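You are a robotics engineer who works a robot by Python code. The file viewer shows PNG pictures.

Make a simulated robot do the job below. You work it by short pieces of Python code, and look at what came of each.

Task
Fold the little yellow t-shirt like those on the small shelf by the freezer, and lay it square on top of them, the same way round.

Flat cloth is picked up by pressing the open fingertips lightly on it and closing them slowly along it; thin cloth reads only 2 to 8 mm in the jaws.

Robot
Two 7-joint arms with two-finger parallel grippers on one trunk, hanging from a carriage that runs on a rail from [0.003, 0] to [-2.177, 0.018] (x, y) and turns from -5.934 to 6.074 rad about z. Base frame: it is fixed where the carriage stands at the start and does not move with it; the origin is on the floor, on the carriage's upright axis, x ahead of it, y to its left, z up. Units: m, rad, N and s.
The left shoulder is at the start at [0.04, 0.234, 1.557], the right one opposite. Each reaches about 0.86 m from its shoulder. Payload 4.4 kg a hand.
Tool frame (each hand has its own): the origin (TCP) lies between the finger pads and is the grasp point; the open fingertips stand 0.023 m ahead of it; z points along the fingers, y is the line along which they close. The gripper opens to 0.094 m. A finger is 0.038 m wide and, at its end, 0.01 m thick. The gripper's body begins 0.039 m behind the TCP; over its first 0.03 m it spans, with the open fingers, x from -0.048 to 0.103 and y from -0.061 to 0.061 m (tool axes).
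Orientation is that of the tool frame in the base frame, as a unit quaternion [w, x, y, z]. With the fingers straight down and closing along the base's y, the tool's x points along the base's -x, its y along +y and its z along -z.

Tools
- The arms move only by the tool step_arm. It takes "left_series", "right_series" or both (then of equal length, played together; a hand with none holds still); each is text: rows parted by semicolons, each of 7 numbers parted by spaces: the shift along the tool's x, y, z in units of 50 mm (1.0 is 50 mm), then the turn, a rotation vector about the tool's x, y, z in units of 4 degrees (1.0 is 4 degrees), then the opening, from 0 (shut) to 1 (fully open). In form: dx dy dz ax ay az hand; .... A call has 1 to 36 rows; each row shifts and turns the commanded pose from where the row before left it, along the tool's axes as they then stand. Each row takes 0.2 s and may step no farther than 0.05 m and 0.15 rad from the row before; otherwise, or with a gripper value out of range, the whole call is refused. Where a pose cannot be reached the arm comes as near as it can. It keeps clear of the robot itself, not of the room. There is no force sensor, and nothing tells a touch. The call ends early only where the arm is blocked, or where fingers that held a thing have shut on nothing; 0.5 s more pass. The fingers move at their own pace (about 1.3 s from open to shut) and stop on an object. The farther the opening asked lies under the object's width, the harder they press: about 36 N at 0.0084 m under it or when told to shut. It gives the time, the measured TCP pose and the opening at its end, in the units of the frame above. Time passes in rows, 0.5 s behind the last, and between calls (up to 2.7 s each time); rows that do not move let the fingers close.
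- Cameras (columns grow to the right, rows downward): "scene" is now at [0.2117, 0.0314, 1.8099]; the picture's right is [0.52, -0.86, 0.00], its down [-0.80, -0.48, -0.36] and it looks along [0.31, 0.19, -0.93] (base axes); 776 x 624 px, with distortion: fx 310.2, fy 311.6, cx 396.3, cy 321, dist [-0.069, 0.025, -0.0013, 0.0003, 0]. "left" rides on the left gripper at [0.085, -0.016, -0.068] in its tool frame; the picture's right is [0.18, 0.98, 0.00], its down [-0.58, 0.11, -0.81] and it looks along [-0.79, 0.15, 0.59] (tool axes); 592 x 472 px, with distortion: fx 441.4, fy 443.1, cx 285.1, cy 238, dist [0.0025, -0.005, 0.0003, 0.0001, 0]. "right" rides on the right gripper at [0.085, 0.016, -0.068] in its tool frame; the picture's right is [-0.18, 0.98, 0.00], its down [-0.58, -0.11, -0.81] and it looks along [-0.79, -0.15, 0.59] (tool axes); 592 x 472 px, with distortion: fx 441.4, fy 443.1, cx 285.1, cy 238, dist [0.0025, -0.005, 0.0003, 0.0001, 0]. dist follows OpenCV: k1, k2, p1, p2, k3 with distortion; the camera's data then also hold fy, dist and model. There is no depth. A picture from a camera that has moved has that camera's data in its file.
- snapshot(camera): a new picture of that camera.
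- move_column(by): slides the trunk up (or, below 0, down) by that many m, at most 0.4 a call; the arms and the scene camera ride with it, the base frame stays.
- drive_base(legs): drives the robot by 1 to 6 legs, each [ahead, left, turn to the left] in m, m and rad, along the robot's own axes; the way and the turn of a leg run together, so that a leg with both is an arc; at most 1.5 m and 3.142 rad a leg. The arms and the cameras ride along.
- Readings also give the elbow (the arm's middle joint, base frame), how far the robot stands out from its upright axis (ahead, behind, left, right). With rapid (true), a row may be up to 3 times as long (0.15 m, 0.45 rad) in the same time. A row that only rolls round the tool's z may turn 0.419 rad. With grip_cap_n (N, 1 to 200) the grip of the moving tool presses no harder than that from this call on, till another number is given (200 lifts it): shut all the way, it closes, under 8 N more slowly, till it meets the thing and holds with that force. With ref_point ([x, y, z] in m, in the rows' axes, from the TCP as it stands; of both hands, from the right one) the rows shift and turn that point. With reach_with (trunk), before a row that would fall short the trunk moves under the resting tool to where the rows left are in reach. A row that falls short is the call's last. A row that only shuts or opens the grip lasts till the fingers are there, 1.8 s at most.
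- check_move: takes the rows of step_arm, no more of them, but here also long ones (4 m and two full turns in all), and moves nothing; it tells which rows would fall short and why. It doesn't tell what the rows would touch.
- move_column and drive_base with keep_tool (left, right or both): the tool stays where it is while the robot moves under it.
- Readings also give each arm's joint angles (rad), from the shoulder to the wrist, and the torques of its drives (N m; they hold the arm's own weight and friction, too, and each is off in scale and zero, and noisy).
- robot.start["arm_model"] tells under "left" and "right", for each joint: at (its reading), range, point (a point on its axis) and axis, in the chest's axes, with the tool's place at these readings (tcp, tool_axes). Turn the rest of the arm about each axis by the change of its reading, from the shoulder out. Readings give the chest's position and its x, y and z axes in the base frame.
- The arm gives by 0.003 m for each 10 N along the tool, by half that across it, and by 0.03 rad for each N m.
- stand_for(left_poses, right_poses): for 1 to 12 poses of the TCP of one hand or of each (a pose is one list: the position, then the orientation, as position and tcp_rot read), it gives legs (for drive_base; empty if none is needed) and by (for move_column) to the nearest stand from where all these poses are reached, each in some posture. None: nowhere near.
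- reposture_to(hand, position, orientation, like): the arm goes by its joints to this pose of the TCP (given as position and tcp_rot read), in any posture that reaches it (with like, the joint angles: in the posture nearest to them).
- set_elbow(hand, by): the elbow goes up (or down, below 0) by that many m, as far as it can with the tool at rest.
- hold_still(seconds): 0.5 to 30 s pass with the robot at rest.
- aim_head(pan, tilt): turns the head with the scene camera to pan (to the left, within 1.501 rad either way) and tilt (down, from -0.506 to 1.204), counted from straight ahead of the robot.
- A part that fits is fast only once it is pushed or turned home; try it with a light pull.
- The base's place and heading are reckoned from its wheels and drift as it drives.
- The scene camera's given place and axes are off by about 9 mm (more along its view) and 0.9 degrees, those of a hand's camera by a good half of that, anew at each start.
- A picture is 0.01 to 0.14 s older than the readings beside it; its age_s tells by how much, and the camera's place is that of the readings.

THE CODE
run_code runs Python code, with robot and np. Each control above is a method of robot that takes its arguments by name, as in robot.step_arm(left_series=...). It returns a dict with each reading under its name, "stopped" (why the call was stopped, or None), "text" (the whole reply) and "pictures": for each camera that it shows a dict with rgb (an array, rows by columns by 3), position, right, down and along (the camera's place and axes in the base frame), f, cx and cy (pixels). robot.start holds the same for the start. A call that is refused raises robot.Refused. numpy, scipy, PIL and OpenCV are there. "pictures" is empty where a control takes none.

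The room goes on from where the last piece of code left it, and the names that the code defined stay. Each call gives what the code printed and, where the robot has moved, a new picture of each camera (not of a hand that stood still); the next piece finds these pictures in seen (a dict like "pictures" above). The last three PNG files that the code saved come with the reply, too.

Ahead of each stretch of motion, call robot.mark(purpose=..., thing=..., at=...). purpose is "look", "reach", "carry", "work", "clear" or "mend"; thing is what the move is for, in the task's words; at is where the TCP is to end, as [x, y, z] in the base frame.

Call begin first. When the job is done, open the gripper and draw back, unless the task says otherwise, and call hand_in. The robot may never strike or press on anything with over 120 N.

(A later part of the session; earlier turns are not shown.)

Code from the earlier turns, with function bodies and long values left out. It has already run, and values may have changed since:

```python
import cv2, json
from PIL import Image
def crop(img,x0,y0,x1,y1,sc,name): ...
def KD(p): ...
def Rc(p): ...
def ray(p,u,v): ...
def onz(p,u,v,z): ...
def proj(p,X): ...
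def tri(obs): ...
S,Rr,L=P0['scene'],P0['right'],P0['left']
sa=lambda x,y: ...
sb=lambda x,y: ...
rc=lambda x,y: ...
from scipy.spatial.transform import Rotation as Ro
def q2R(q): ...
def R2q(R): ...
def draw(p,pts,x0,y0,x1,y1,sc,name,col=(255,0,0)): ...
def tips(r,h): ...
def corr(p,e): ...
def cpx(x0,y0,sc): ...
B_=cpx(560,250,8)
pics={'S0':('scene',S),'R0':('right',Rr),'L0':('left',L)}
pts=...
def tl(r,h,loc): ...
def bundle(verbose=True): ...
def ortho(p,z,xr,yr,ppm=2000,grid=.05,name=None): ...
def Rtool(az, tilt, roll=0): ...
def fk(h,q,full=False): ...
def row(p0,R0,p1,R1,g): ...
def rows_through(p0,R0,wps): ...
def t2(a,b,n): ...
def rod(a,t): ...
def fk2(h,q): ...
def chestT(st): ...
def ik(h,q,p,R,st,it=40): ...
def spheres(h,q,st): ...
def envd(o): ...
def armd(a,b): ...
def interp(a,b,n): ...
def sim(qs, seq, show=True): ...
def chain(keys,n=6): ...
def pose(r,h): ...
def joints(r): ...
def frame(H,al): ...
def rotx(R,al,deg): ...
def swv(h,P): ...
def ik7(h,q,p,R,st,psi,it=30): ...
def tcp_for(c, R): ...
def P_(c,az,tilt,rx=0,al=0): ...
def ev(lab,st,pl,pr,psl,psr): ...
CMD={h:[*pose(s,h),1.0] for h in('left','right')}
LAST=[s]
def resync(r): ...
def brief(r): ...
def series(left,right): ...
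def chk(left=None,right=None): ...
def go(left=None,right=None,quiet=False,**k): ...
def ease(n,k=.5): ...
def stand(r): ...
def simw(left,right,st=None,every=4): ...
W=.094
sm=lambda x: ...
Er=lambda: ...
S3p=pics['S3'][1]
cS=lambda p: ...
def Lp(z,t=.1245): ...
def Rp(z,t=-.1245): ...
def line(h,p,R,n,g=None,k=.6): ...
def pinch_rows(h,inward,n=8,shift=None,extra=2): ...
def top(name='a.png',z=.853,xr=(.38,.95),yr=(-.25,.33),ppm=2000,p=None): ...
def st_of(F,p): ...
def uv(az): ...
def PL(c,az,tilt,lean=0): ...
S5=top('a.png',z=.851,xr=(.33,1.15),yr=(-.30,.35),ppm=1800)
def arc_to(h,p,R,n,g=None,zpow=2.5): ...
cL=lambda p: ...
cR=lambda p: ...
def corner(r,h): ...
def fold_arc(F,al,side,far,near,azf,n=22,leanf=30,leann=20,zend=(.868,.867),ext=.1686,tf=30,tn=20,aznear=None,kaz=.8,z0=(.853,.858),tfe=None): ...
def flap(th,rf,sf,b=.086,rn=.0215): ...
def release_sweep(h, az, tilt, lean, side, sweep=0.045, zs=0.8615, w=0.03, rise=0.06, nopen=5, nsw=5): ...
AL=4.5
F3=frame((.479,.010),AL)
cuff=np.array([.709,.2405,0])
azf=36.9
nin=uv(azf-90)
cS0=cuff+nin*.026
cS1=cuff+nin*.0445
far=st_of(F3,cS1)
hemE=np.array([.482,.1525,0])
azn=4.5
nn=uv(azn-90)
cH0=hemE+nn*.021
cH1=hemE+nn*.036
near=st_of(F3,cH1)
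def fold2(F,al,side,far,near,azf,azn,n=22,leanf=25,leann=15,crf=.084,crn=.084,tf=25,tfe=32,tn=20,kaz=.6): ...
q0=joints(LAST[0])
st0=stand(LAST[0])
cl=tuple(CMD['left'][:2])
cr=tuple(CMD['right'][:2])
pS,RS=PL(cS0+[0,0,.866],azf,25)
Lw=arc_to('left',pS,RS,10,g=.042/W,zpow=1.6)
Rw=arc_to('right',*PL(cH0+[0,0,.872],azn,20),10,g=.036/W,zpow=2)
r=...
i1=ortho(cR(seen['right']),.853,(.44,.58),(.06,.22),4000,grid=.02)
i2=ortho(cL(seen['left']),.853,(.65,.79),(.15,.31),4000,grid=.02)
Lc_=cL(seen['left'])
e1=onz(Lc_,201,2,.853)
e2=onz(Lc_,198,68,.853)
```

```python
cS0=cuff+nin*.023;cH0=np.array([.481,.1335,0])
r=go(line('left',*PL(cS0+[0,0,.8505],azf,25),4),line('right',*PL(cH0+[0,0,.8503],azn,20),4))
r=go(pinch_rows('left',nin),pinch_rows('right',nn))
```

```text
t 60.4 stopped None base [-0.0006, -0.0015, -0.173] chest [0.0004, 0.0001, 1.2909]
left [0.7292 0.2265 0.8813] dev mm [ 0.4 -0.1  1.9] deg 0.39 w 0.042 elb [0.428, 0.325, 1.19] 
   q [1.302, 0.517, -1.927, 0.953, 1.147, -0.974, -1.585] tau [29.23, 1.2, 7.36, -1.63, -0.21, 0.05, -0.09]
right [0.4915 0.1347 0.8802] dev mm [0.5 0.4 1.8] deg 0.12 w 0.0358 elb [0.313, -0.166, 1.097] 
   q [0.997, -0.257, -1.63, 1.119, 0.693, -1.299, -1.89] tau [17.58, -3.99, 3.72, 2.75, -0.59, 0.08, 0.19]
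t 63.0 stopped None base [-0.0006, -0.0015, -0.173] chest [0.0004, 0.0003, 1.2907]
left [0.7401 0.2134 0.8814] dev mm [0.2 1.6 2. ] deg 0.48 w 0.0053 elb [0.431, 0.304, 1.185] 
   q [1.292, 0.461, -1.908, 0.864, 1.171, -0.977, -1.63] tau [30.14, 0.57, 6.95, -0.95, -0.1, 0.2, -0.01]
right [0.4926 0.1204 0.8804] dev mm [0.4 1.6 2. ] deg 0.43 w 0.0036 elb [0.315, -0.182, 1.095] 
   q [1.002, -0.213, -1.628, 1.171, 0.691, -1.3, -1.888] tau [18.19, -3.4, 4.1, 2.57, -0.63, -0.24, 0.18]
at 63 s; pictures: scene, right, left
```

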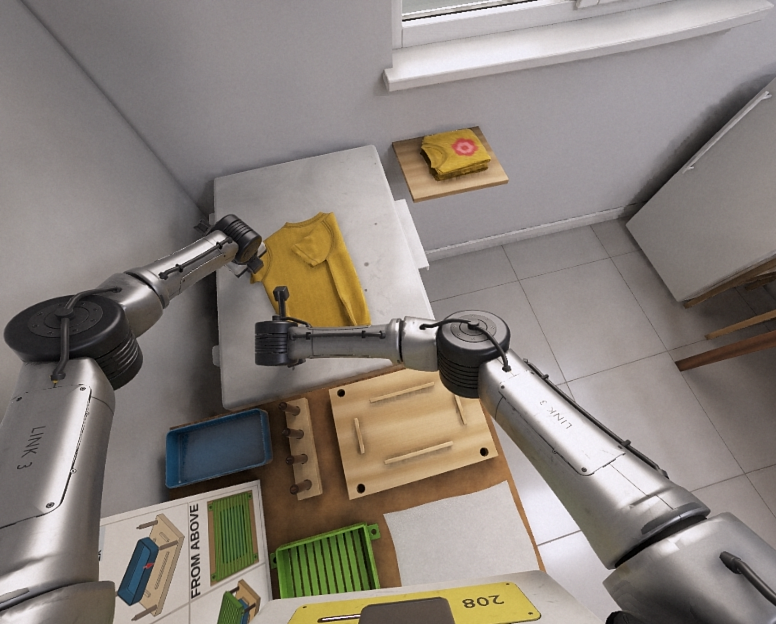

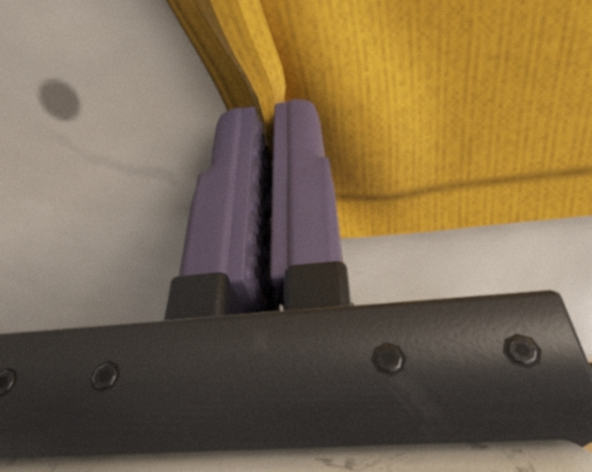

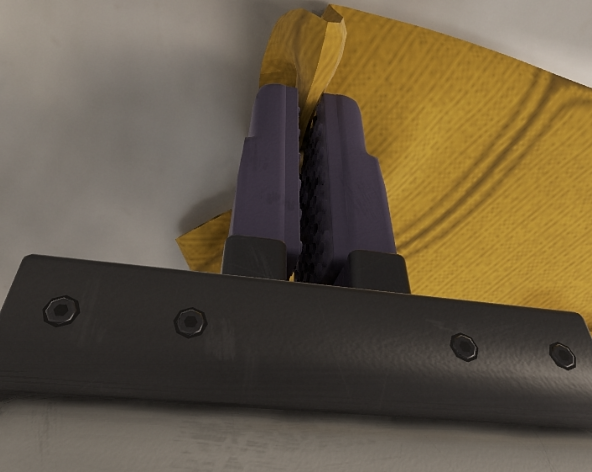

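```python
AL=4.7;F3=frame((.479,.011),AL)
far=st_of(F3,corner(LAST[0],'left'));near=st_of(F3,corner(LAST[0],'right'));print(far,near)
Lw,Rw=fold2(F3,AL,1,far,near,azf,azn,kaz=.7,crf=.0845,crn=.081,leann=18)
simw(Lw,Rw,every=7);t=chk(Lw,Rw)
robot.mark(purpose="work",thing="left side and sleeve of the yellow t-shirt (fold in)",at=[float(v) for v in Lw[-1][0]])
if 'every row' in t:
    r=go(Lw,Rw);S6=top()
```

```text
(np.float64(0.27043889294305296), np.float64(0.1764576116351951)) (np.float64(0.012680334180362117), np.float64(0.10793884164390462))
0       err 0.000 0.000 arms 0.060 L lid 0.065 R pegs 0.038 elb [0.43 0.31 1.19] [ 0.32 -0.18  1.1 ] [ 1.3  0.5 -1.9  0.9  1.2 -1.  -1.6] [ 1.  -0.2 -1.6  1.2  0.7 -1.3 -1.9]
7       err 0.000 0.000 arms 0.048 L wall 0.071 R pegs 0.069 elb [0.44 0.3  1.24] [ 0.32 -0.22  1.1 ] [ 1.4  0.5 -2.   1.1  1.  -1.1 -1.6] [ 1.  -0.1 -1.6  1.3  0.7 -1.3 -1.9]
14      err 0.000 0.000 arms 0.022 L lid 0.110 R lid 0.082 elb [0.45 0.23 1.23] [ 0.31 -0.28  1.09] [ 1.5  0.3 -2.1  1.   0.9 -1.  -2. ] [ 1.   0.  -1.5  1.5  0.8 -1.2 -1.9]
21      err 0.000 0.000 arms 0.011 L lid 0.052 R lid 0.061 elb [0.44 0.19 1.19] [ 0.3  -0.28  1.08] [ 1.3  0.1 -2.1  0.8  1.  -0.8 -2.2] [ 1.   0.1 -1.5  1.4  0.8 -1.1 -1.9]
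worst [0.0002 0.0002] [0.011  0.0522 0.0385]
check: every row is in reach
t 67.9 stopped None base [-0.0006, -0.0015, -0.173] chest [0.0, 0.0001, 1.2908]
left [0.7549 0.0379 0.8976] dev mm [-0.2  1.2 -0.2] deg 0.27 w 0.005 elb [0.44, 0.189, 1.189] 
   q [1.339, 0.147, -2.105, 0.787, 0.962, -0.853, -2.239] tau [34.89, 0.12, 6.48, -2.51, -0.41, 0.07, -0.02]
right [0.4975 0.0608 0.8944] dev mm [-0.1 -0.2 -0.3] deg 0.20 w 0.0036 elb [0.303, -0.283, 1.075] 
   q [0.955, 0.061, -1.501, 1.435, 0.754, -1.089, -1.909] tau [20.38, -3.57, 6.1, 3.98, -0.63, 0.29, 0.17]
at 68 s; pictures: scene, right, left, a.png
```

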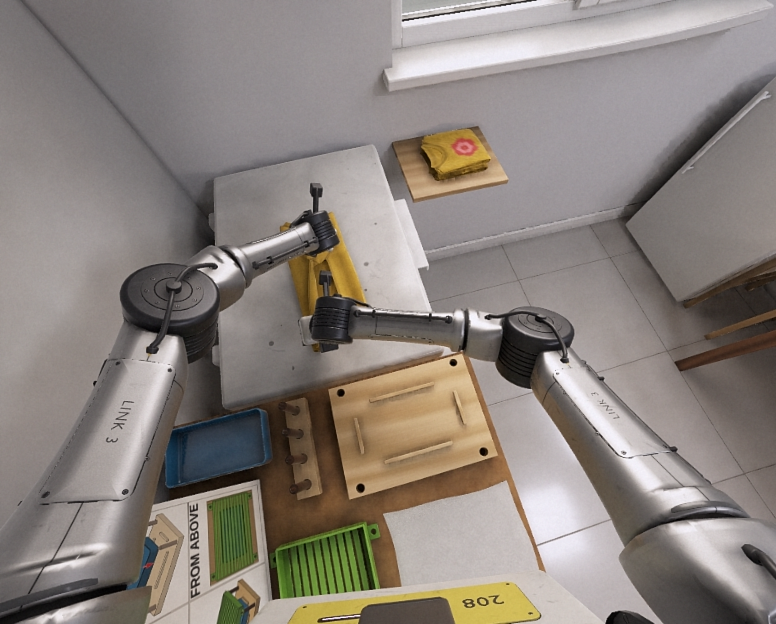

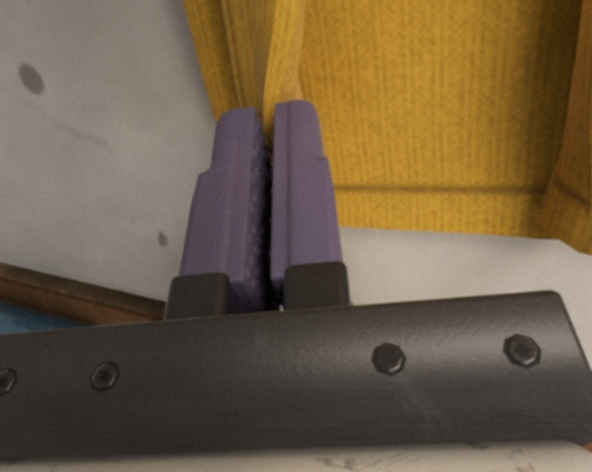

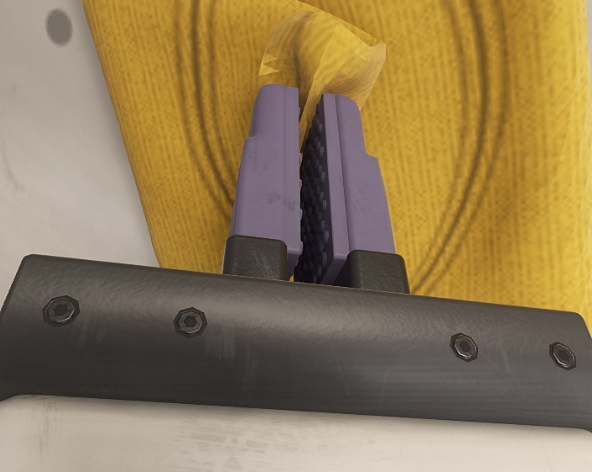

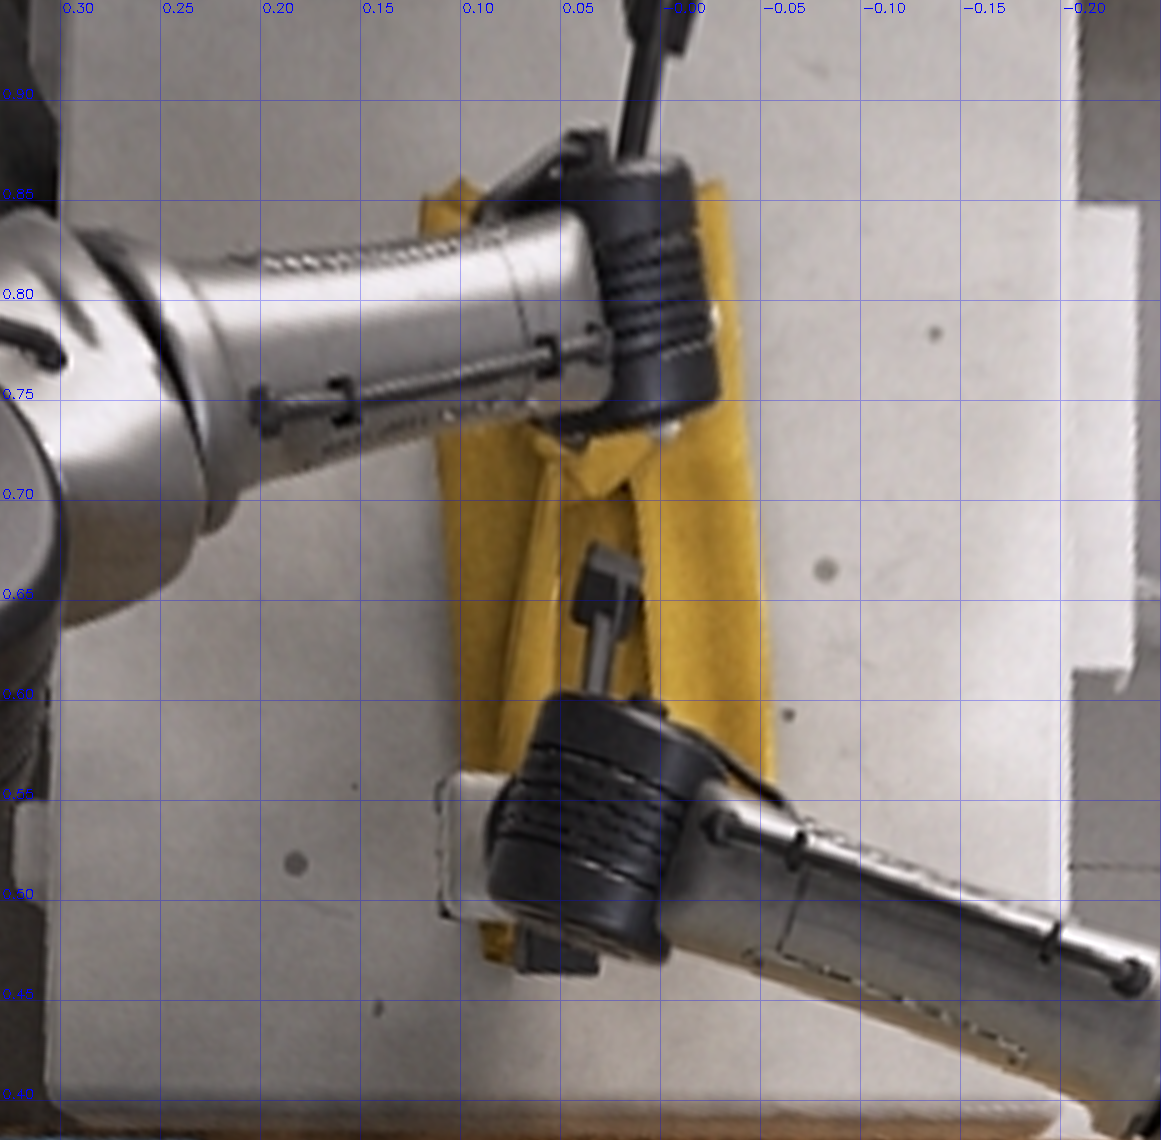

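```python
Lc_=cL(seen['left'])
for z in(.855,.858):
    print(z,[np.round(st_of(F3,onz(Lc_,*a,z)),4).tolist() for a in[(84,2),(122,135),(160,265),(585,2),(591,40)]])
# stack: add the lower head views to the fit
b9=cpx(290,105,9);c45=cpx(270,160,4.5)
Sv=[cS(S),cS(S3p),cS(S5)]
for n,obs in(('flower',[B_(700,505),c45(1086,146),b9(632,372)]),('near fold corner',[B_(806,705),c45(1184,208),b9(888,420)]),('nkN',[B_(377,465),c45(941,213),b9(385,605)]),('nkF',[B_(425,295),c45(908,119),b9(255,460)]),('shelfNL',[B_(103,546),c45(846,331),b9(313,925)]),('shelfNR',[B_(815,900),c45(1244,300),b9(1088,558)])):
    print(n,tri([(p,*o) for p,o in zip(Sv,obs)]))
ims=[ortho(cS(p),.832,(.87,1.18),(-.62,-.30),2000) for p in(S5,S6)]
Image.fromarray(np.hstack(ims)).save('a.png')
```

```text
0.855 [[0.3579, 0.0862], [0.3083, 0.0862], [0.2527, 0.0857], [0.3132, -0.0722], [0.3035, -0.0732]]
0.858 [[0.3567, 0.0838], [0.3081, 0.0837], [0.2536, 0.0832], [0.3129, -0.0715], [0.3034, -0.0725]]
flower (array([ 1.0253, -0.4937,  0.8271]), [0.0008442892479361574, 0.0012163443011121862, 0.00041114673336281864])
near fold corner (array([ 0.9673, -0.5657,  0.8126]), [0.0003075494923444731, 0.0011397197237292633, 0.0008323687094626573])
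nkN (array([ 0.9638, -0.3603,  0.8343]), [0.0014525313647000204, 0.0021729247450020363, 0.001529614461227924])
nkF (array([ 1.0727, -0.3606,  0.8195]), [0.0005041201570313298, 0.000964498530995457, 0.0009015624356081925])
shelfNL (array([ 0.9042, -0.2859,  0.7769]), [0.0016800220033979228, 0.0025840840562599454, 0.003688676253970136])
shelfNR (array([ 0.9109, -0.6181,  0.7666]), [0.0015138229235595088, 0.0024033276223628212, 0.0009158316675969723])
at 68 s; pictures: a.png
```

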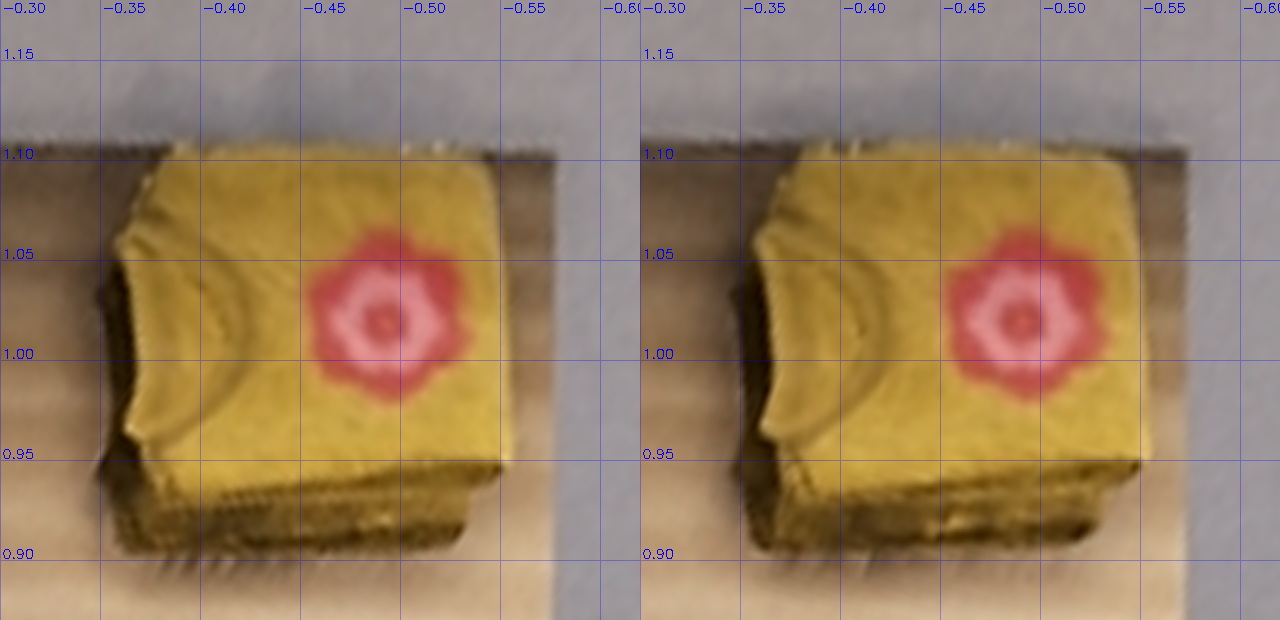

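```python
aze=AL-.7*(azf-AL)
Lw=release_sweep('left',aze,32,25,1,sweep=.045,zs=.869,rise=.07);Rw=release_sweep('right',azn,20,18,1,sweep=.04,zs=.8665,rise=.07)
# right hand keeps going to the side, out of the way
p0,R0,g=Rw[-1]
Rw+=[(p0+np.array([-.03,-.27,.08])*f,R0,g) for f in ease(9,.7)]
p0,R0,g=Lw[-1];pe,Re=PL([.66,.06,.99],-45,15);rv=Ro.from_matrix(R0.T@Re).as_rotvec()
Lw+=[(p0+(pe-p0)*f,R0@Ro.from_rotvec(rv*f).as_matrix(),g) for f in ease(9,1)]
simw(Lw,Rw,every=5)
robot.mark(purpose="clear",thing="left flap of the yellow t-shirt",at=[float(v) for v in Lw[-1][0]])
r=go(Lw,Rw);S8=top()
def around(p,X_,w=45,sc=8):
    u,v=proj(cS(p),X_)[0];x0,y0=int(u-w),int(v-w);c=cv2.resize(p['rgb'][y0:y0+2*w,x0:x0+2*w],None,fx=sc,fy=sc,interpolation=cv2.INTER_CUBIC);return c,(x0,y0)
cs=[around(p,[1.08,-.27,1.04],35,7) for p in(S,S3p,S5)];print([c[1] for c in cs])
Image.fromarray(np.hstack([c[0] for c in cs])).save('b.png')
```

```text
0       err 0.000 0.000 arms 0.016 L lid 0.058 R lid 0.064 elb [0.44 0.2  1.19] [ 0.31 -0.27  1.08] [ 1.3  0.2 -2.1  0.8  1.  -0.8 -2.3] [ 1.   0.  -1.5  1.4  0.7 -1.1 -1.9]
5       err 0.000 0.000 arms 0.028 L lid 0.072 R lid 0.074 elb [0.44 0.23 1.18] [ 0.32 -0.26  1.1 ] [ 1.3  0.3 -1.9  0.8  1.2 -0.6 -2.4] [ 1.  -0.  -1.6  1.4  0.7 -1.3 -1.9]
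10      err 0.000 0.000 arms 0.012 L lid 0.084 R lid 0.086 elb [0.44 0.21 1.19] [ 0.32 -0.29  1.11] [ 1.3  0.2 -1.9  0.9  1.2 -0.7 -2.3] [ 1.1  0.1 -1.6  1.5  0.7 -1.3 -1.9]
15      err 0.000 0.000 arms 0.059 L wall 0.115 R table 0.124 elb [0.45 0.26 1.24] [ 0.32 -0.38  1.15] [ 1.5  0.3 -1.9  1.1  1.3 -0.8 -2.4] [ 1.2  0.3 -1.5  1.8  0.8 -1.5 -1.9]
20      err 0.000 0.000 arms 0.249 L wall 0.053 R table 0.151 elb [0.44 0.32 1.27] [ 0.23 -0.52  1.19] [ 1.5  0.5 -1.9  1.3  1.6 -1.  -2.9] [ 1.2  0.8 -1.4  2.   1.  -1.4 -2.2]
21      err 0.000 0.000 arms 0.263 L wall 0.051 R table 0.154 elb [0.44 0.32 1.27] [ 0.22 -0.53  1.2 ] [ 1.6  0.5 -1.9  1.3  1.6 -1.  -2.9] [ 1.2  0.8 -1.4  2.   1.  -1.4 -2.2]
worst [0.0002 0.0002] [0.0106 0.0508 0.0641]
t 72.9 stopped None base [-0.0006, -0.0015, -0.173] chest [-0.0001, 0.0001, 1.2887]
left [0.6677 0.0537 1.0169] dev mm [0.7 0.7 0.4] deg 0.36 w 0.042 elb [0.442, 0.323, 1.276] 
   q [1.562, 0.52, -1.899, 1.342, 1.583, -0.993, -2.913] tau [31.65, -0.27, 11.86, -0.6, -0.03, 0.34, 0.0]
right [ 0.4721 -0.2645  1.0442] dev mm [ 0.2 -0.4 -0.4] deg 0.56 w 0.0426 elb [0.2171, -0.53, 1.199] 
   q [1.227, 0.81, -1.412, 2.016, 1.033, -1.374, -2.183] tau [18.83, 3.87, 7.04, 1.46, -0.87, -0.01, 0.28]
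[(594, 201), (421, 95), (229, 60)]
at 73 s; pictures: scene, right, left, a.png, b.png
```

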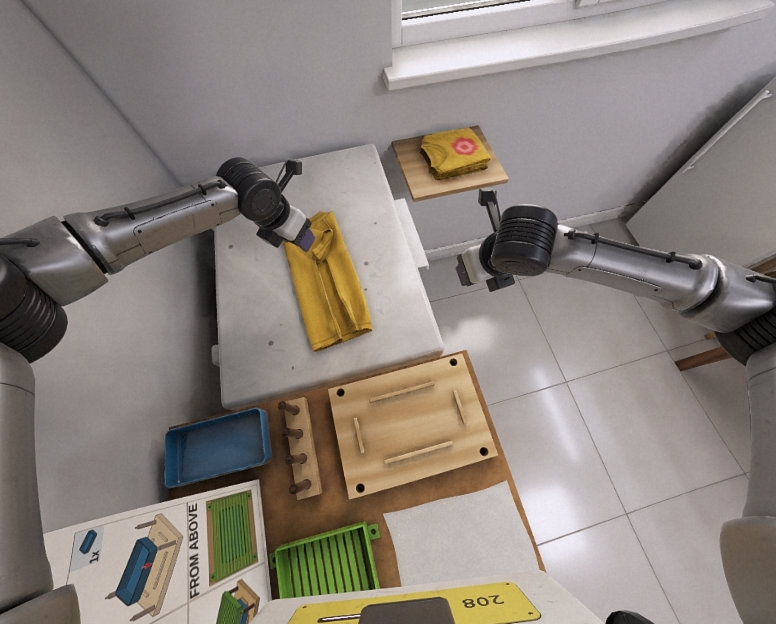

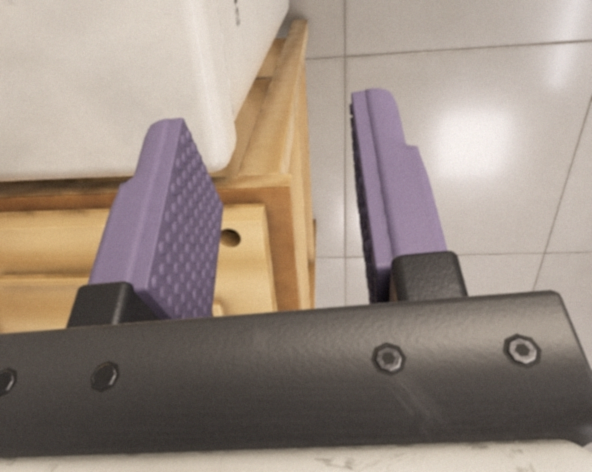

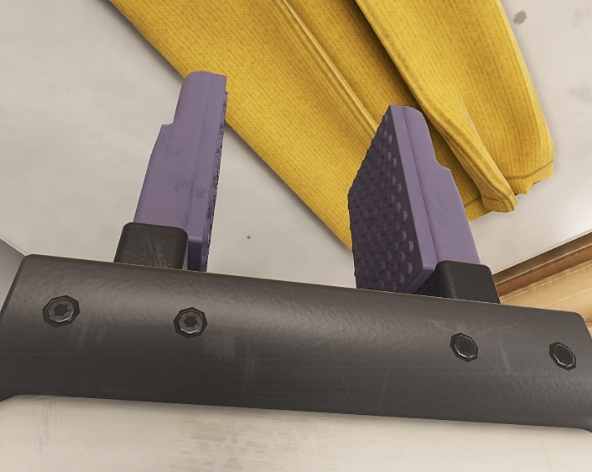

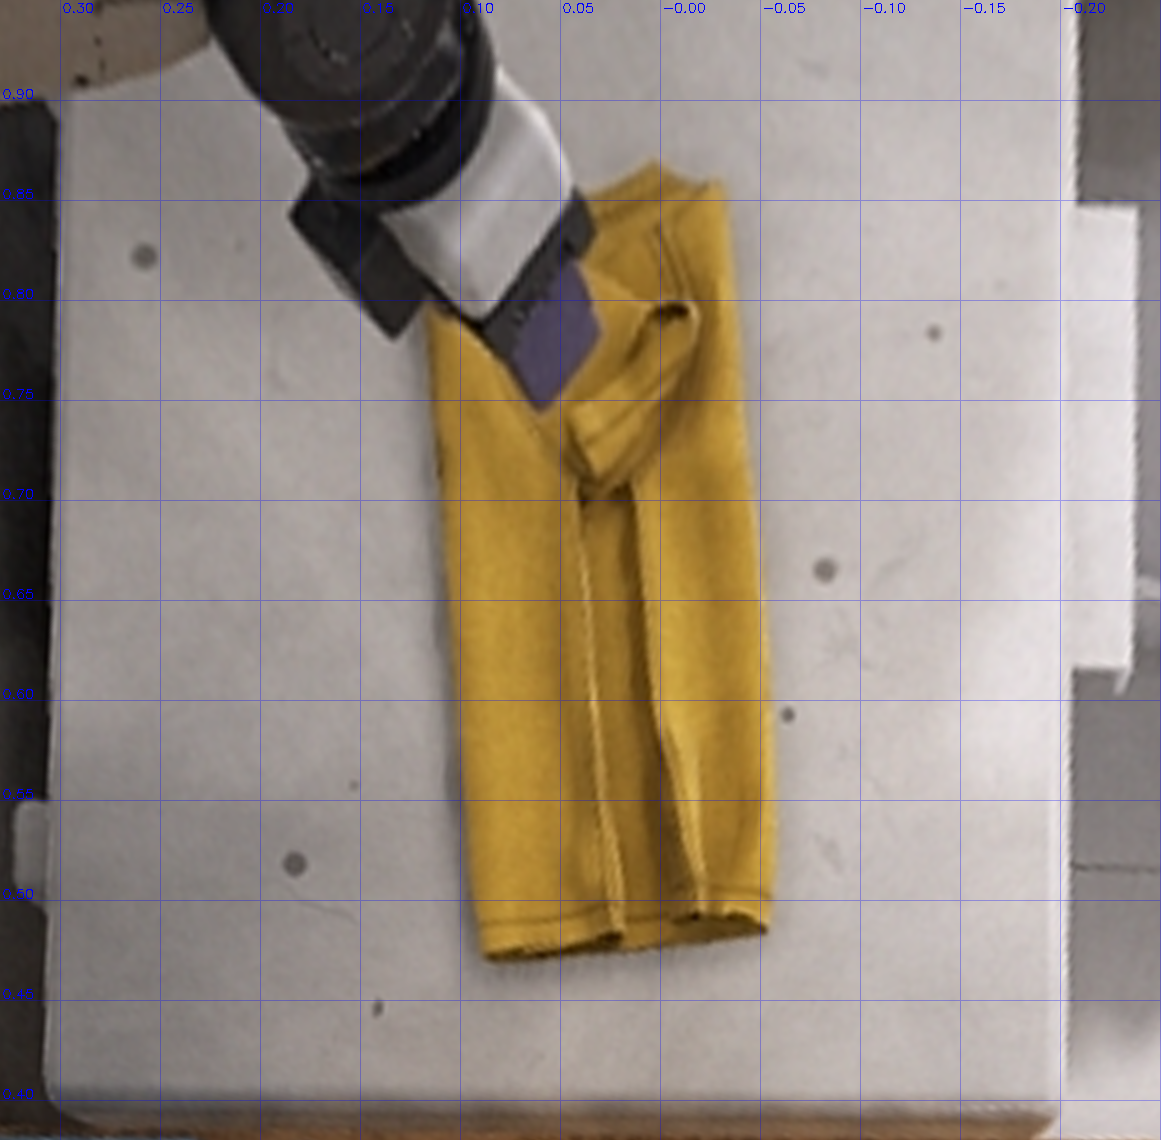

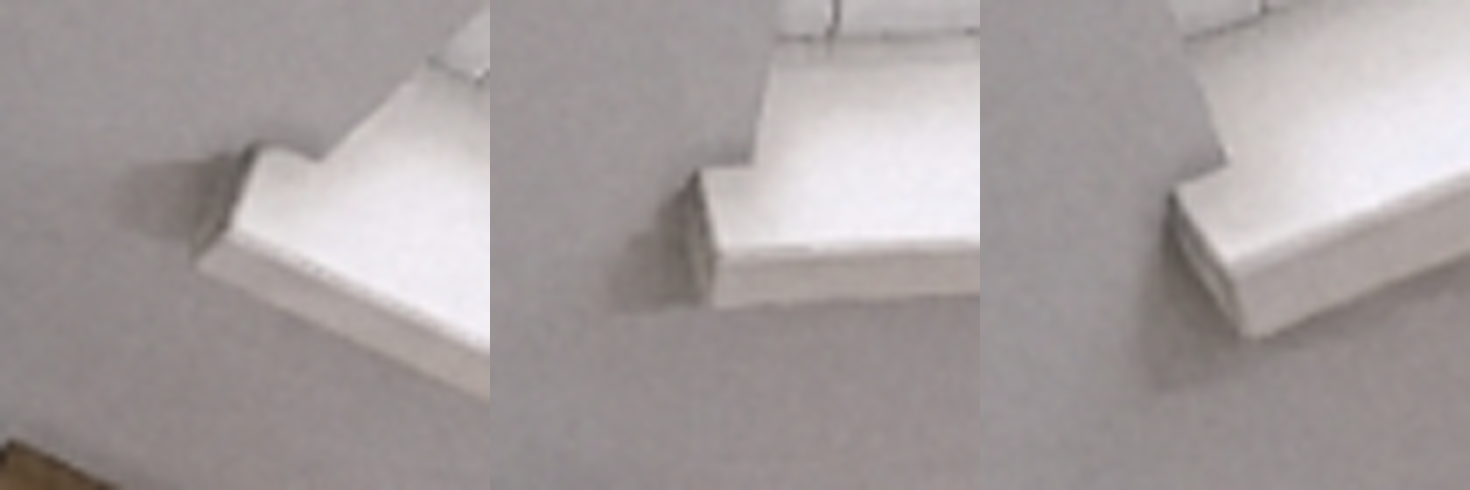

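```python
o0,o3,o5=cpx(594,201,7),cpx(421,95,7),cpx(229,60,7)
pics['S5']=('scene',S5)
pts['sillFT']=(None,{'S0':o0(232,235),'S3':o3(225,258),'S5':o5(252,272)})
pts['sillFB']=(None,{'S0':o0(197,266),'S3':o3(222,308),'S5':o5(272,340)})
pts['sillBT']=(None,{'S0':o0(258,147),'S3':o3(210,170),'S5':o5(193,192)})
for n,a,b in(('flower',c45(1086,146),b9(632,372)),('nkN',c45(941,213),b9(385,605)),('nkF',c45(908,119),b9(255,460)),('shNL',c45(846,331),b9(313,925)),('shNR',c45(1244,300),b9(1088,558)),('shFR',c45(1158,54),b9(722,160)),('shFL',c45(797,75),b9(2,465))):
    pts[n][1]['S3']=a;pts[n][1]['S5']=b
pts['foldN']=(None,{'S0':B_(806,700),'S3':c45(1184,206),'S5':b9(888,418)})
E2,Z2,X2=bundle(False);print(E2,Z2)
for n in('sillFT','sillFB','sillBT','flower','nkN','nkF','foldN','shNL','shNR','shFR','shFL'):print(n,X2[n])
crop(seen['left']['rgb'],280,0,592,260,4,'a.png')
```

```text
{'scene': array([ 0.0022,  0.0014,  0.0092,  0.019 , -0.0111,  0.0051]), 'left': array([-0.0026,  0.0043, -0.0047, -0.0024, -0.0012, -0.0115]), 'right': array([ 0.002 , -0.001 , -0.0026, -0.0049,  0.0035, -0.0036])} {'f': np.float64(0.8484438212008691), 's': np.float64(0.7928359459259867), 't': np.float64(0.8295117244050068), 'c': np.float64(0.8514438212008691)}
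sillFT [ 1.1086 -0.2669  1.0205]
sillFB [ 1.1099 -0.2669  0.9951]
sillBT [ 1.1579 -0.2649  1.027 ]
flower [ 1.0268 -0.4933  0.8288]
nkN [ 0.97   -0.3596  0.83  ]
nkF [ 1.0659 -0.3562  0.8297]
foldN [ 0.9707 -0.565   0.8143]
shNL [ 0.8948 -0.2801  0.7929]
shNR [ 0.893  -0.6014  0.7929]
shFR [ 1.1596 -0.6036  0.7922]
shFL [ 1.1624 -0.2846  0.7933]
at 73 s; pictures: a.png
```

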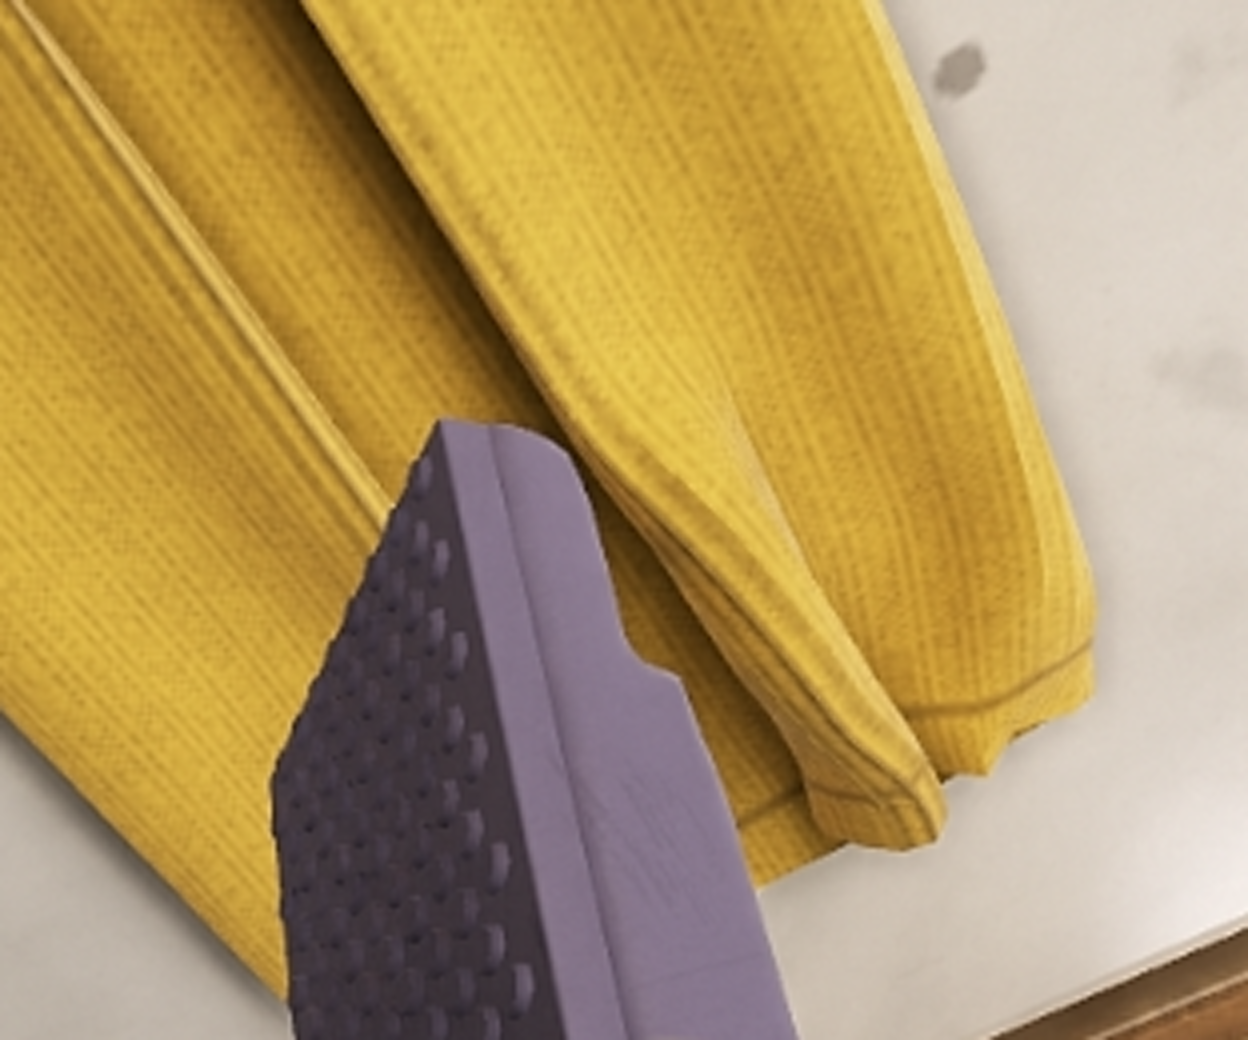

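```python
for h in CMD: CMD[h][0]=np.array(LAST[0][h+'_position'])
q0=joints(LAST[0]);st0=stand(LAST[0]);cl=tuple(CMD['left'][:2])
def PV(c,az,lean=0,tilt=0): return PL(c,az,tilt,lean)
def seqL(keys,n=8):
    return [(l,st,a,None) for l,st,a,b in chain([(l,st,a,a) for l,st,a in keys],n)]
for st in((-55,1.29),(-65,1.29)):
    print(st)
    keys=[('now',st0,cl),('turn',st,cl),('mid',st,PV([.58,.03,.95],25,0,8)),('hem',st,PV([.50,.01,.86],95)),('up',st,PV([.62,.02,.96],95)),('end',st,PV([.81,.035,.885],95,-10)),('sweep',st,PV([.86,.04,.88],95,0)),
      ('back',st,PV([.76,0,.96],150,0)),('side',st,PV([.70,-.03,.86],210,-20))]
    q,o=sim(q0,seqL(keys));print('worst',o[:,:2].max(0),o[:,2:].min(0))
```

```text
(-55, 1.29)
now     err 0.000 0.000 arms 0.265 L wall 0.051 R table 0.154 elb [0.44 0.32 1.28] [ 0.22 -0.53  1.2 ] [ 1.6  0.5 -1.9  1.3  1.6 -1.  -2.9] [ 1.2  0.8 -1.4  2.   1.  -1.4 -2.2]
turn    err 0.000 0.000 arms 0.345 L wall 0.017 R table 0.275 elb [0.49 0.36 1.27] [-0.22 -0.53  1.2 ] [ 1.7  1.8 -2.   2.   1.3 -1.  -2.7] [ 1.2  0.8 -1.4  2.   1.  -1.4 -2.2]
mid     err 0.000 0.000 arms 0.345 L wall 0.059 R table 0.275 elb [0.52 0.32 1.27] [-0.22 -0.53  1.2 ] [ 1.7  1.6 -2.2  2.1  1.1 -1.2 -1.1] [ 1.2  0.8 -1.4  2.   1.  -1.4 -2.2]
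hem     err 0.000 0.000 arms 0.345 L table 0.065 R table 0.275 elb [0.56 0.25 1.26] [-0.22 -0.53  1.2 ] [ 1.5  1.4 -2.3  2.2  1.  -0.9  0.4] [ 1.2  0.8 -1.4  2.   1.  -1.4 -2.2]
up      err 0.000 0.000 arms 0.345 L wall 0.069 R table 0.275 elb [0.53 0.31 1.27] [-0.22 -0.53  1.2 ] [ 1.7  1.6 -2.2  2.   1.4 -1.2 -0.1] [ 1.2  0.8 -1.4  2.   1.  -1.4 -2.2]
end     err 0.000 0.000 arms 0.345 L lid 0.084 R table 0.275 elb [0.58 0.2  1.26] [-0.22 -0.53  1.2 ] [ 1.5  1.3 -2.2  1.2  1.6 -0.8 -0.5] [ 1.2  0.8 -1.4  2.   1.  -1.4 -2.2]
sweep   err 0.000 0.000 arms 0.345 L lid 0.086 R table 0.275 elb [0.58 0.12 1.22] [-0.22 -0.53  1.2 ] [ 1.3  1.1 -2.1  0.6  2.2 -1.  -1.1] [ 1.2  0.8 -1.4  2.   1.  -1.4 -2.2]
back    err 0.000 0.000 arms 0.345 L wall 0.152 R table 0.275 elb [0.57 0.22 1.29] [-0.22 -0.53  1.2 ] [ 1.8  1.4 -2.3  1.4  1.7 -1.1  0.4] [ 1.2  0.8 -1.4  2.   1.  -1.4 -2.2]
side    err 0.000 0.000 arms 0.345 L lid 0.049 R table 0.275 elb [0.59 0.11 1.26] [-0.22 -0.53  1.2 ] [ 1.5  1.  -2.4  1.2  1.9 -1.1  1.6] [ 1.2  0.8 -1.4  2.   1.  -1.4 -2.2]
worst [0.0001 0.    ] [0.2646 0.0161 0.1513]
(-65, 1.29)
now     err 0.000 0.000 arms 0.265 L wall 0.051 R table 0.154 elb [0.44 0.32 1.28] [ 0.22 -0.53  1.2 ] [ 1.6  0.5 -1.9  1.3  1.6 -1.  -2.9] [ 1.2  0.8 -1.4  2.   1.  -1.4 -2.2]
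turn    err 0.000 0.000 arms 0.345 L wall 0.024 R table 0.287 elb [0.47 0.35 1.26] [-0.31 -0.48  1.2 ] [ 1.7  2.1 -2.   2.   1.3 -1.1 -2.8] [ 1.2  0.8 -1.4  2.   1.  -1.4 -2.2]
mid     err 0.000 0.000 arms 0.345 L wall 0.050 R table 0.287 elb [0.49 0.33 1.23] [-0.31 -0.48  1.2 ] [ 1.8  2.  -2.3  2.2  1.1 -1.3 -1.2] [ 1.2  0.8 -1.4  2.   1.  -1.4 -2.2]
hem     err 0.000 0.000 arms 0.345 L table 0.065 R table 0.287 elb [0.55 0.25 1.26] [-0.31 -0.48  1.2 ] [ 1.6  1.7 -2.5  2.2  0.9 -0.9  0.4] [ 1.2  0.8 -1.4  2.   1.  -1.4 -2.2]
up      err 0.000 0.000 arms 0.345 L wall 0.068 R table 0.287 elb [0.51 0.31 1.26] [-0.31 -0.48  1.2 ] [ 1.7  1.9 -2.1  2.   1.3 -1.2 -0.2] [ 1.2  0.8 -1.4  2.   1.  -1.4 -2.2]
end     err 0.000 0.000 arms 0.345 L lid 0.084 R table 0.287 elb [0.58 0.2  1.27] [-0.31 -0.48  1.2 ] [ 1.7  1.6 -2.4  1.3  1.6 -0.8 -0.5] [ 1.2  0.8 -1.4  2.   1.  -1.4 -2.2]
sweep   err 0.000 0.000 arms 0.345 L lid 0.086 R table 0.287 elb [0.6  0.11 1.25] [-0.31 -0.48  1.2 ] [ 1.4  1.3 -2.3  0.8  2.3 -0.9 -1.1] [ 1.2  0.8 -1.4  2.   1.  -1.4 -2.2]
back    err 0.000 0.000 arms 0.345 L wall 0.142 R table 0.287 elb [0.56 0.23 1.26] [-0.31 -0.48  1.2 ] [ 1.9  1.7 -2.3  1.5  1.6 -1.2  0.4] [ 1.2  0.8 -1.4  2.   1.  -1.4 -2.2]
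side    err 0.000 0.000 arms 0.345 L lid 0.049 R table 0.287 elb [0.6  0.1  1.27] [-0.31 -0.48  1.2 ] [ 1.6  1.3 -2.5  1.4  1.8 -1.1  1.6] [ 1.2  0.8 -1.4  2.   1.  -1.4 -2.2]
worst [0.0001 0.    ] [0.2646 0.0159 0.1525]
at 73 s; pictures: none, as the robot has not moved
```

```python
def yawpath(p1,az0,az1,t0,t1,n,g1=None,zf=None,bulge=(0,0,0)):
    p0,_,g0=CMD['left'];g1=g0 if g1 is None else g1;o=[]
    for f in ease(n,.15):
        e_=sm(f);p=p0+(np.array(p1)-p0)*e_+np.array(bulge)*np.sin(np.pi*f);o.append((p,Rtool(az0+(az1-az0)*f,t0+(t1-t0)*sm(f*1.6),180),g0+(g1-g0)*f))
    return o
for tgt,bul in(([.50,.01,.935],(0,0,0)),([.50,.0,.935],(0,-.04,0))):
    Lw=yawpath(tgt,-45,95,15,0,19,.046/W,bulge=bul)
    q=simw(Lw,None,every=6)
    q,o=sim(q,seqL([('a',st0,Lw[-1][:2]),('turn',(-30,1.29),Lw[-1][:2]),('turn',(-55,1.29),Lw[-1][:2])]));print('worst',o[:,:2].max(0),o[:,2:].min(0))
```

```text
0       err 0.000 0.000 arms 0.262 L wall 0.053 R table 0.154 elb [0.44 0.32 1.28] [ 0.22 -0.53  1.2 ] [ 1.6  0.5 -1.9  1.4  1.5 -1.  -2.8] [ 1.2  0.8 -1.4  2.   1.  -1.4 -2.2]
6       err 0.000 0.000 arms 0.219 L wall 0.075 R table 0.154 elb [0.45 0.3  1.28] [ 0.22 -0.53  1.2 ] [ 1.6  0.5 -2.   1.4  1.5 -1.1 -1.9] [ 1.2  0.8 -1.4  2.   1.  -1.4 -2.2]
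12      err 0.000 0.000 arms 0.176 L wall 0.075 R table 0.154 elb [0.45 0.3  1.26] [ 0.22 -0.53  1.2 ] [ 1.5  0.5 -2.   1.6  1.5 -1.1 -0.9] [ 1.2  0.8 -1.4  2.   1.  -1.4 -2.2]
18      err 0.000 0.000 arms 0.162 L wall 0.077 R table 0.154 elb [0.44 0.3  1.24] [ 0.22 -0.53  1.2 ] [ 1.5  0.4 -2.   1.7  1.4 -1.1  0. ] [ 1.2  0.8 -1.4  2.   1.  -1.4 -2.2]
worst [0.0002 0.    ] [0.1616 0.053  0.1543]
a       err 0.000 0.000 arms 0.162 L wall 0.077 R table 0.154 elb [0.44 0.3  1.24] [ 0.22 -0.53  1.2 ] [ 1.5  0.4 -2.   1.7  1.4 -1.1  0. ] [ 1.2  0.8 -1.4  2.   1.  -1.4 -2.2]
turn    err 0.000 0.000 arms 0.328 L wall 0.080 R table 0.198 elb [0.51 0.3  1.26] [ 0.02 -0.57  1.2 ] [ 1.5  0.9 -2.1  2.   1.3 -1.1  0.2] [ 1.2  0.8 -1.4  2.   1.  -1.4 -2.2]
turn    err 0.000 0.000 arms 0.345 L wall 0.090 R table 0.275 elb [0.54 0.28 1.27] [-0.22 -0.53  1.2 ] [ 1.5  1.5 -2.2  2.3  1.1 -1.1  0.3] [ 1.2  0.8 -1.4  2.   1.  -1.4 -2.2]
worst [0.0001 0.    ] [0.1616 0.0759 0.1511]
0       err 0.000 0.000 arms 0.257 L wall 0.058 R table 0.154 elb [0.44 0.32 1.28] [ 0.22 -0.53  1.2 ] [ 1.6  0.5 -1.9  1.4  1.5 -1.  -2.8] [ 1.2  0.8 -1.4  2.   1.  -1.4 -2.2]
6       err 0.000 0.000 arms 0.185 L wall 0.110 R table 0.154 elb [0.45 0.27 1.27] [ 0.22 -0.53  1.2 ] [ 1.6  0.4 -2.   1.4  1.5 -1.2 -1.8] [ 1.2  0.8 -1.4  2.   1.  -1.4 -2.2]
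12      err 0.000 0.000 arms 0.138 L wall 0.112 R table 0.154 elb [0.45 0.26 1.25] [ 0.22 -0.53  1.2 ] [ 1.5  0.4 -2.   1.5  1.5 -1.1 -0.8] [ 1.2  0.8 -1.4  2.   1.  -1.4 -2.2]
18      err 0.000 0.000 arms 0.152 L wall 0.087 R table 0.154 elb [0.45 0.29 1.24] [ 0.22 -0.53  1.2 ] [ 1.5  0.4 -2.   1.7  1.4 -1.1  0. ] [ 1.2  0.8 -1.4  2.   1.  -1.4 -2.2]
worst [0.0002 0.    ] [0.1359 0.0577 0.1543]
a       err 0.000 0.000 arms 0.152 L wall 0.087 R table 0.154 elb [0.45 0.29 1.24] [ 0.22 -0.53  1.2 ] [ 1.5  0.4 -2.   1.7  1.4 -1.1  0. ] [ 1.2  0.8 -1.4  2.   1.  -1.4 -2.2]
turn    err 0.000 0.000 arms 0.319 L wall 0.092 R table 0.198 elb [0.51 0.28 1.26] [ 0.02 -0.57  1.2 ] [ 1.5  0.9 -2.1  2.   1.3 -1.1  0.2] [ 1.2  0.8 -1.4  2.   1.  -1.4 -2.2]
turn    err 0.000 0.000 arms 0.345 L table 0.097 R table 0.275 elb [0.55 0.27 1.27] [-0.22 -0.53  1.2 ] [ 1.5  1.5 -2.2  2.3  1.1 -1.1  0.4] [ 1.2  0.8 -1.4  2.   1.  -1.4 -2.2]
worst [0.0001 0.    ] [0.1518 0.0871 0.1511]
at 73 s; pictures: none, as the robot has not moved
```

```python
Lw=yawpath([.50,.01,.935],-45,95,15,0,19,.046/W)
robot.mark(purpose="reach",thing="hem of the yellow t-shirt",at=[.50,.01,.885])
r=go(Lw)
if not r['stopped']:
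    r=robot.drive_base(legs=[[0,0,float(np.radians(-42))]],keep_tool='left');LAST[0]=r;resync(r);brief(r)
Lh=robot.snapshot(camera='left')['pictures']['left']
ortho(cL(Lh),.857,(.42,.60),(-.10,.12),4000,grid=.02,name='a.png')
```

```text
t 77.3 stopped None base [-0.0006, -0.0015, -0.173] chest [0.0, 0.0001, 1.2908]
left [0.5004 0.0089 0.9354] dev mm [ 0.4 -1.1  0.4] deg 0.53 w 0.0451 elb [0.444, 0.299, 1.237] 
   q [1.45, 0.45, -1.965, 1.698, 1.395, -1.147, 0.005] tau [28.13, -0.01, 11.67, 1.42, -0.07, 0.05, -0.03]
right [ 0.4722 -0.2641  1.0438] dev mm [ 0.1  0.4 -0.4] deg 0.38 w 0.0426 elb [0.218, -0.529, 1.199] 
   q [1.222, 0.808, -1.414, 2.012, 1.028, -1.372, -2.182] tau [19.71, 4.0, 6.83, 1.51, -0.77, 0.11, 0.23]
t 83.5 stopped None base [-0.0005, -0.0002, -0.908] chest [-0.0002, -0.0, 1.2909]
left [0.4998 0.0065 0.9353] dev mm [0. 0. 0.] deg 0.00 w 0.0451 elb [0.543, 0.283, 1.266] 
   q [1.452, 1.45, -2.124, 2.238, 1.103, -1.068, 0.339] tau [10.36, 1.51, 8.9, 3.63, 0.08, -0.07, -0.02]
right [ 0.1716 -0.5131  1.0435] dev mm [0. 0. 0.] deg 0.00 w 0.0426 elb [-0.195, -0.538, 1.199] 
   q [1.222, 0.808, -1.414, 2.012, 1.028, -1.37, -2.182] tau [19.84, 3.83, 7.01, 1.86, -0.79, 0.06, 0.22]
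at 84 s; pictures: scene, right, left, a.png
```

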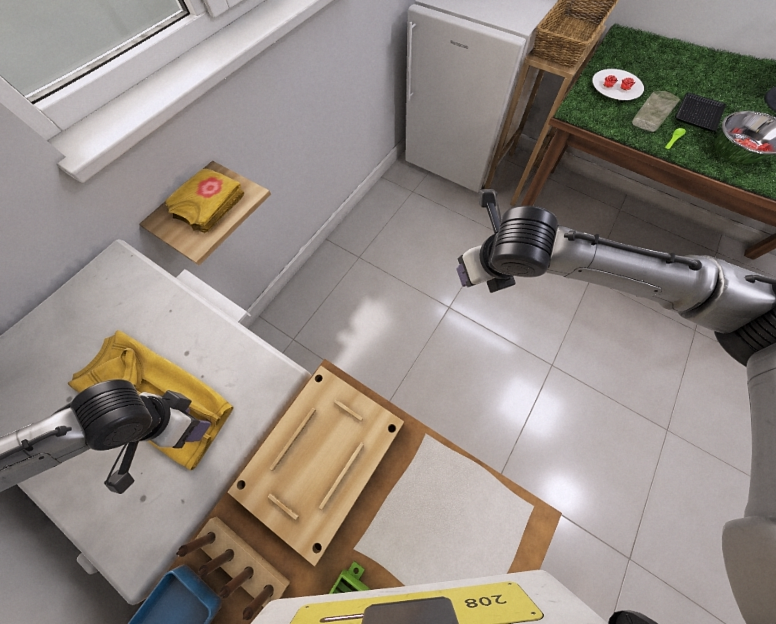

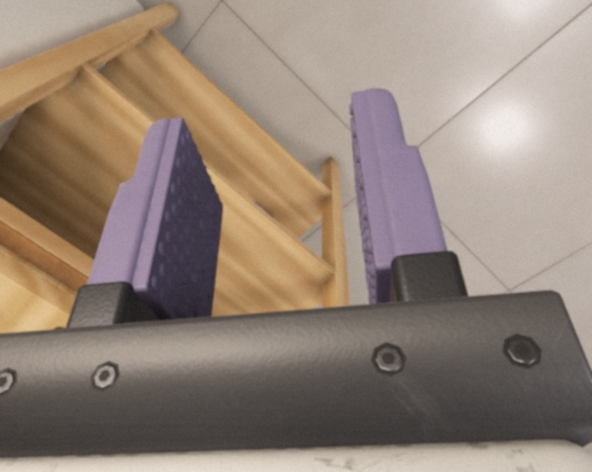

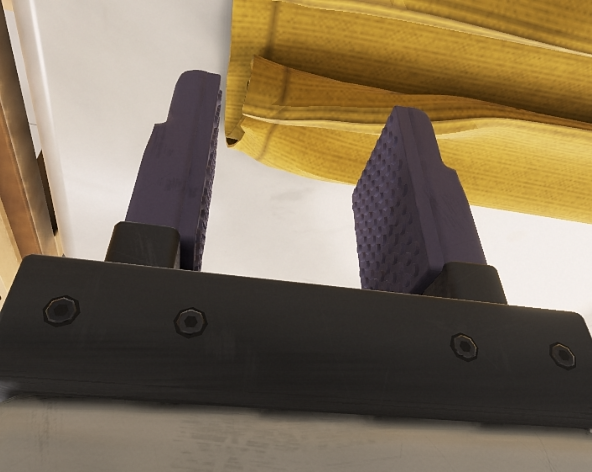

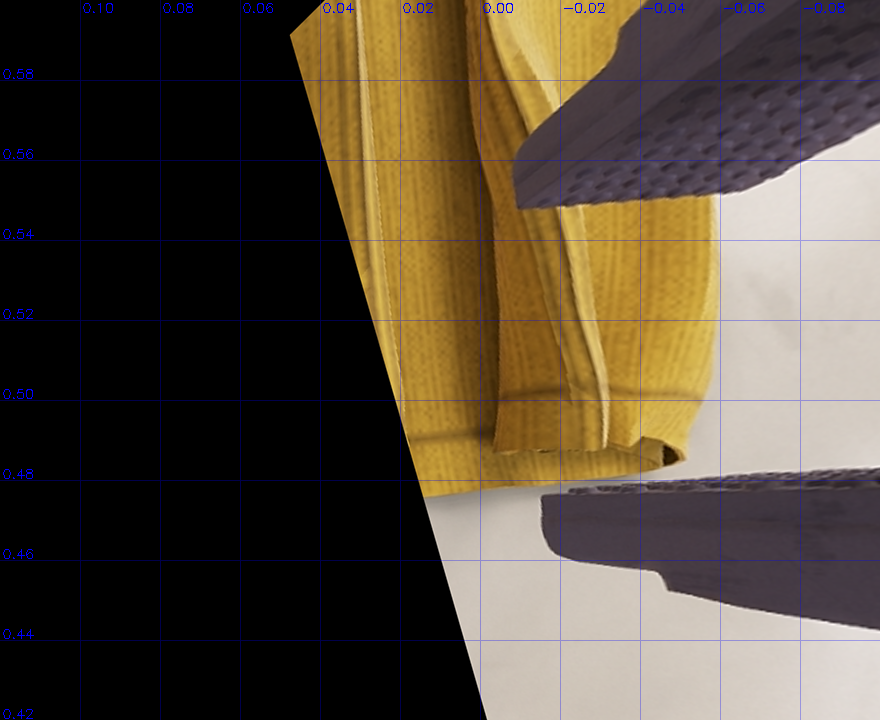

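```python
AL=4.4;F4=frame((.477,.018),AL);u4=uv(AL)
r=go(line('left',*PV([.5065,.0105,.8515],AL+90,-4),6))
r=go(pinch_rows('left',u4,n=9))
```

```text
t 85.0 stopped None base [-0.0005, -0.0002, -0.908] chest [0.0005, 0.0001, 1.2912]
left [0.505  0.0101 0.8782] dev mm [ 0.1 -0.3  3.8] deg 0.20 w 0.0451 elb [0.555, 0.254, 1.247] 
   q [1.316, 1.351, -2.159, 2.14, 0.909, -0.962, 0.466] tau [8.79, 2.26, 5.46, 0.92, -0.31, 0.13, -0.09]
right [ 0.1727 -0.5128  1.0437] dev mm [1.1 0.3 0.2] deg 0.00 w 0.0426 elb [-0.195, -0.538, 1.2] 
   q [1.222, 0.808, -1.415, 2.012, 1.026, -1.37, -2.182] tau [18.92, 4.31, 6.98, 1.23, -0.85, 0.17, 0.19]
t 87.8 stopped None base [-0.0005, -0.0002, -0.908] chest [0.0001, -0.0, 1.2909]
left [0.5253 0.0115 0.8774] dev mm [-0.  -0.4  3. ] deg 0.25 w 0.007 elb [0.554, 0.257, 1.249] 
   q [1.326, 1.361, -2.149, 2.087, 0.96, -0.944, 0.391] tau [10.19, 2.92, 5.96, 0.74, -0.21, 0.0, -0.06]
right [ 0.1722 -0.513   1.0436] dev mm [0.6 0.1 0.1] deg 0.00 w 0.0426 elb [-0.195, -0.538, 1.199] 
   q [1.222, 0.808, -1.414, 2.012, 1.028, -1.37, -2.182] tau [19.68, 4.17, 6.77, 1.98, -0.76, 0.16, 0.19]
at 88 s; pictures: scene, left
```

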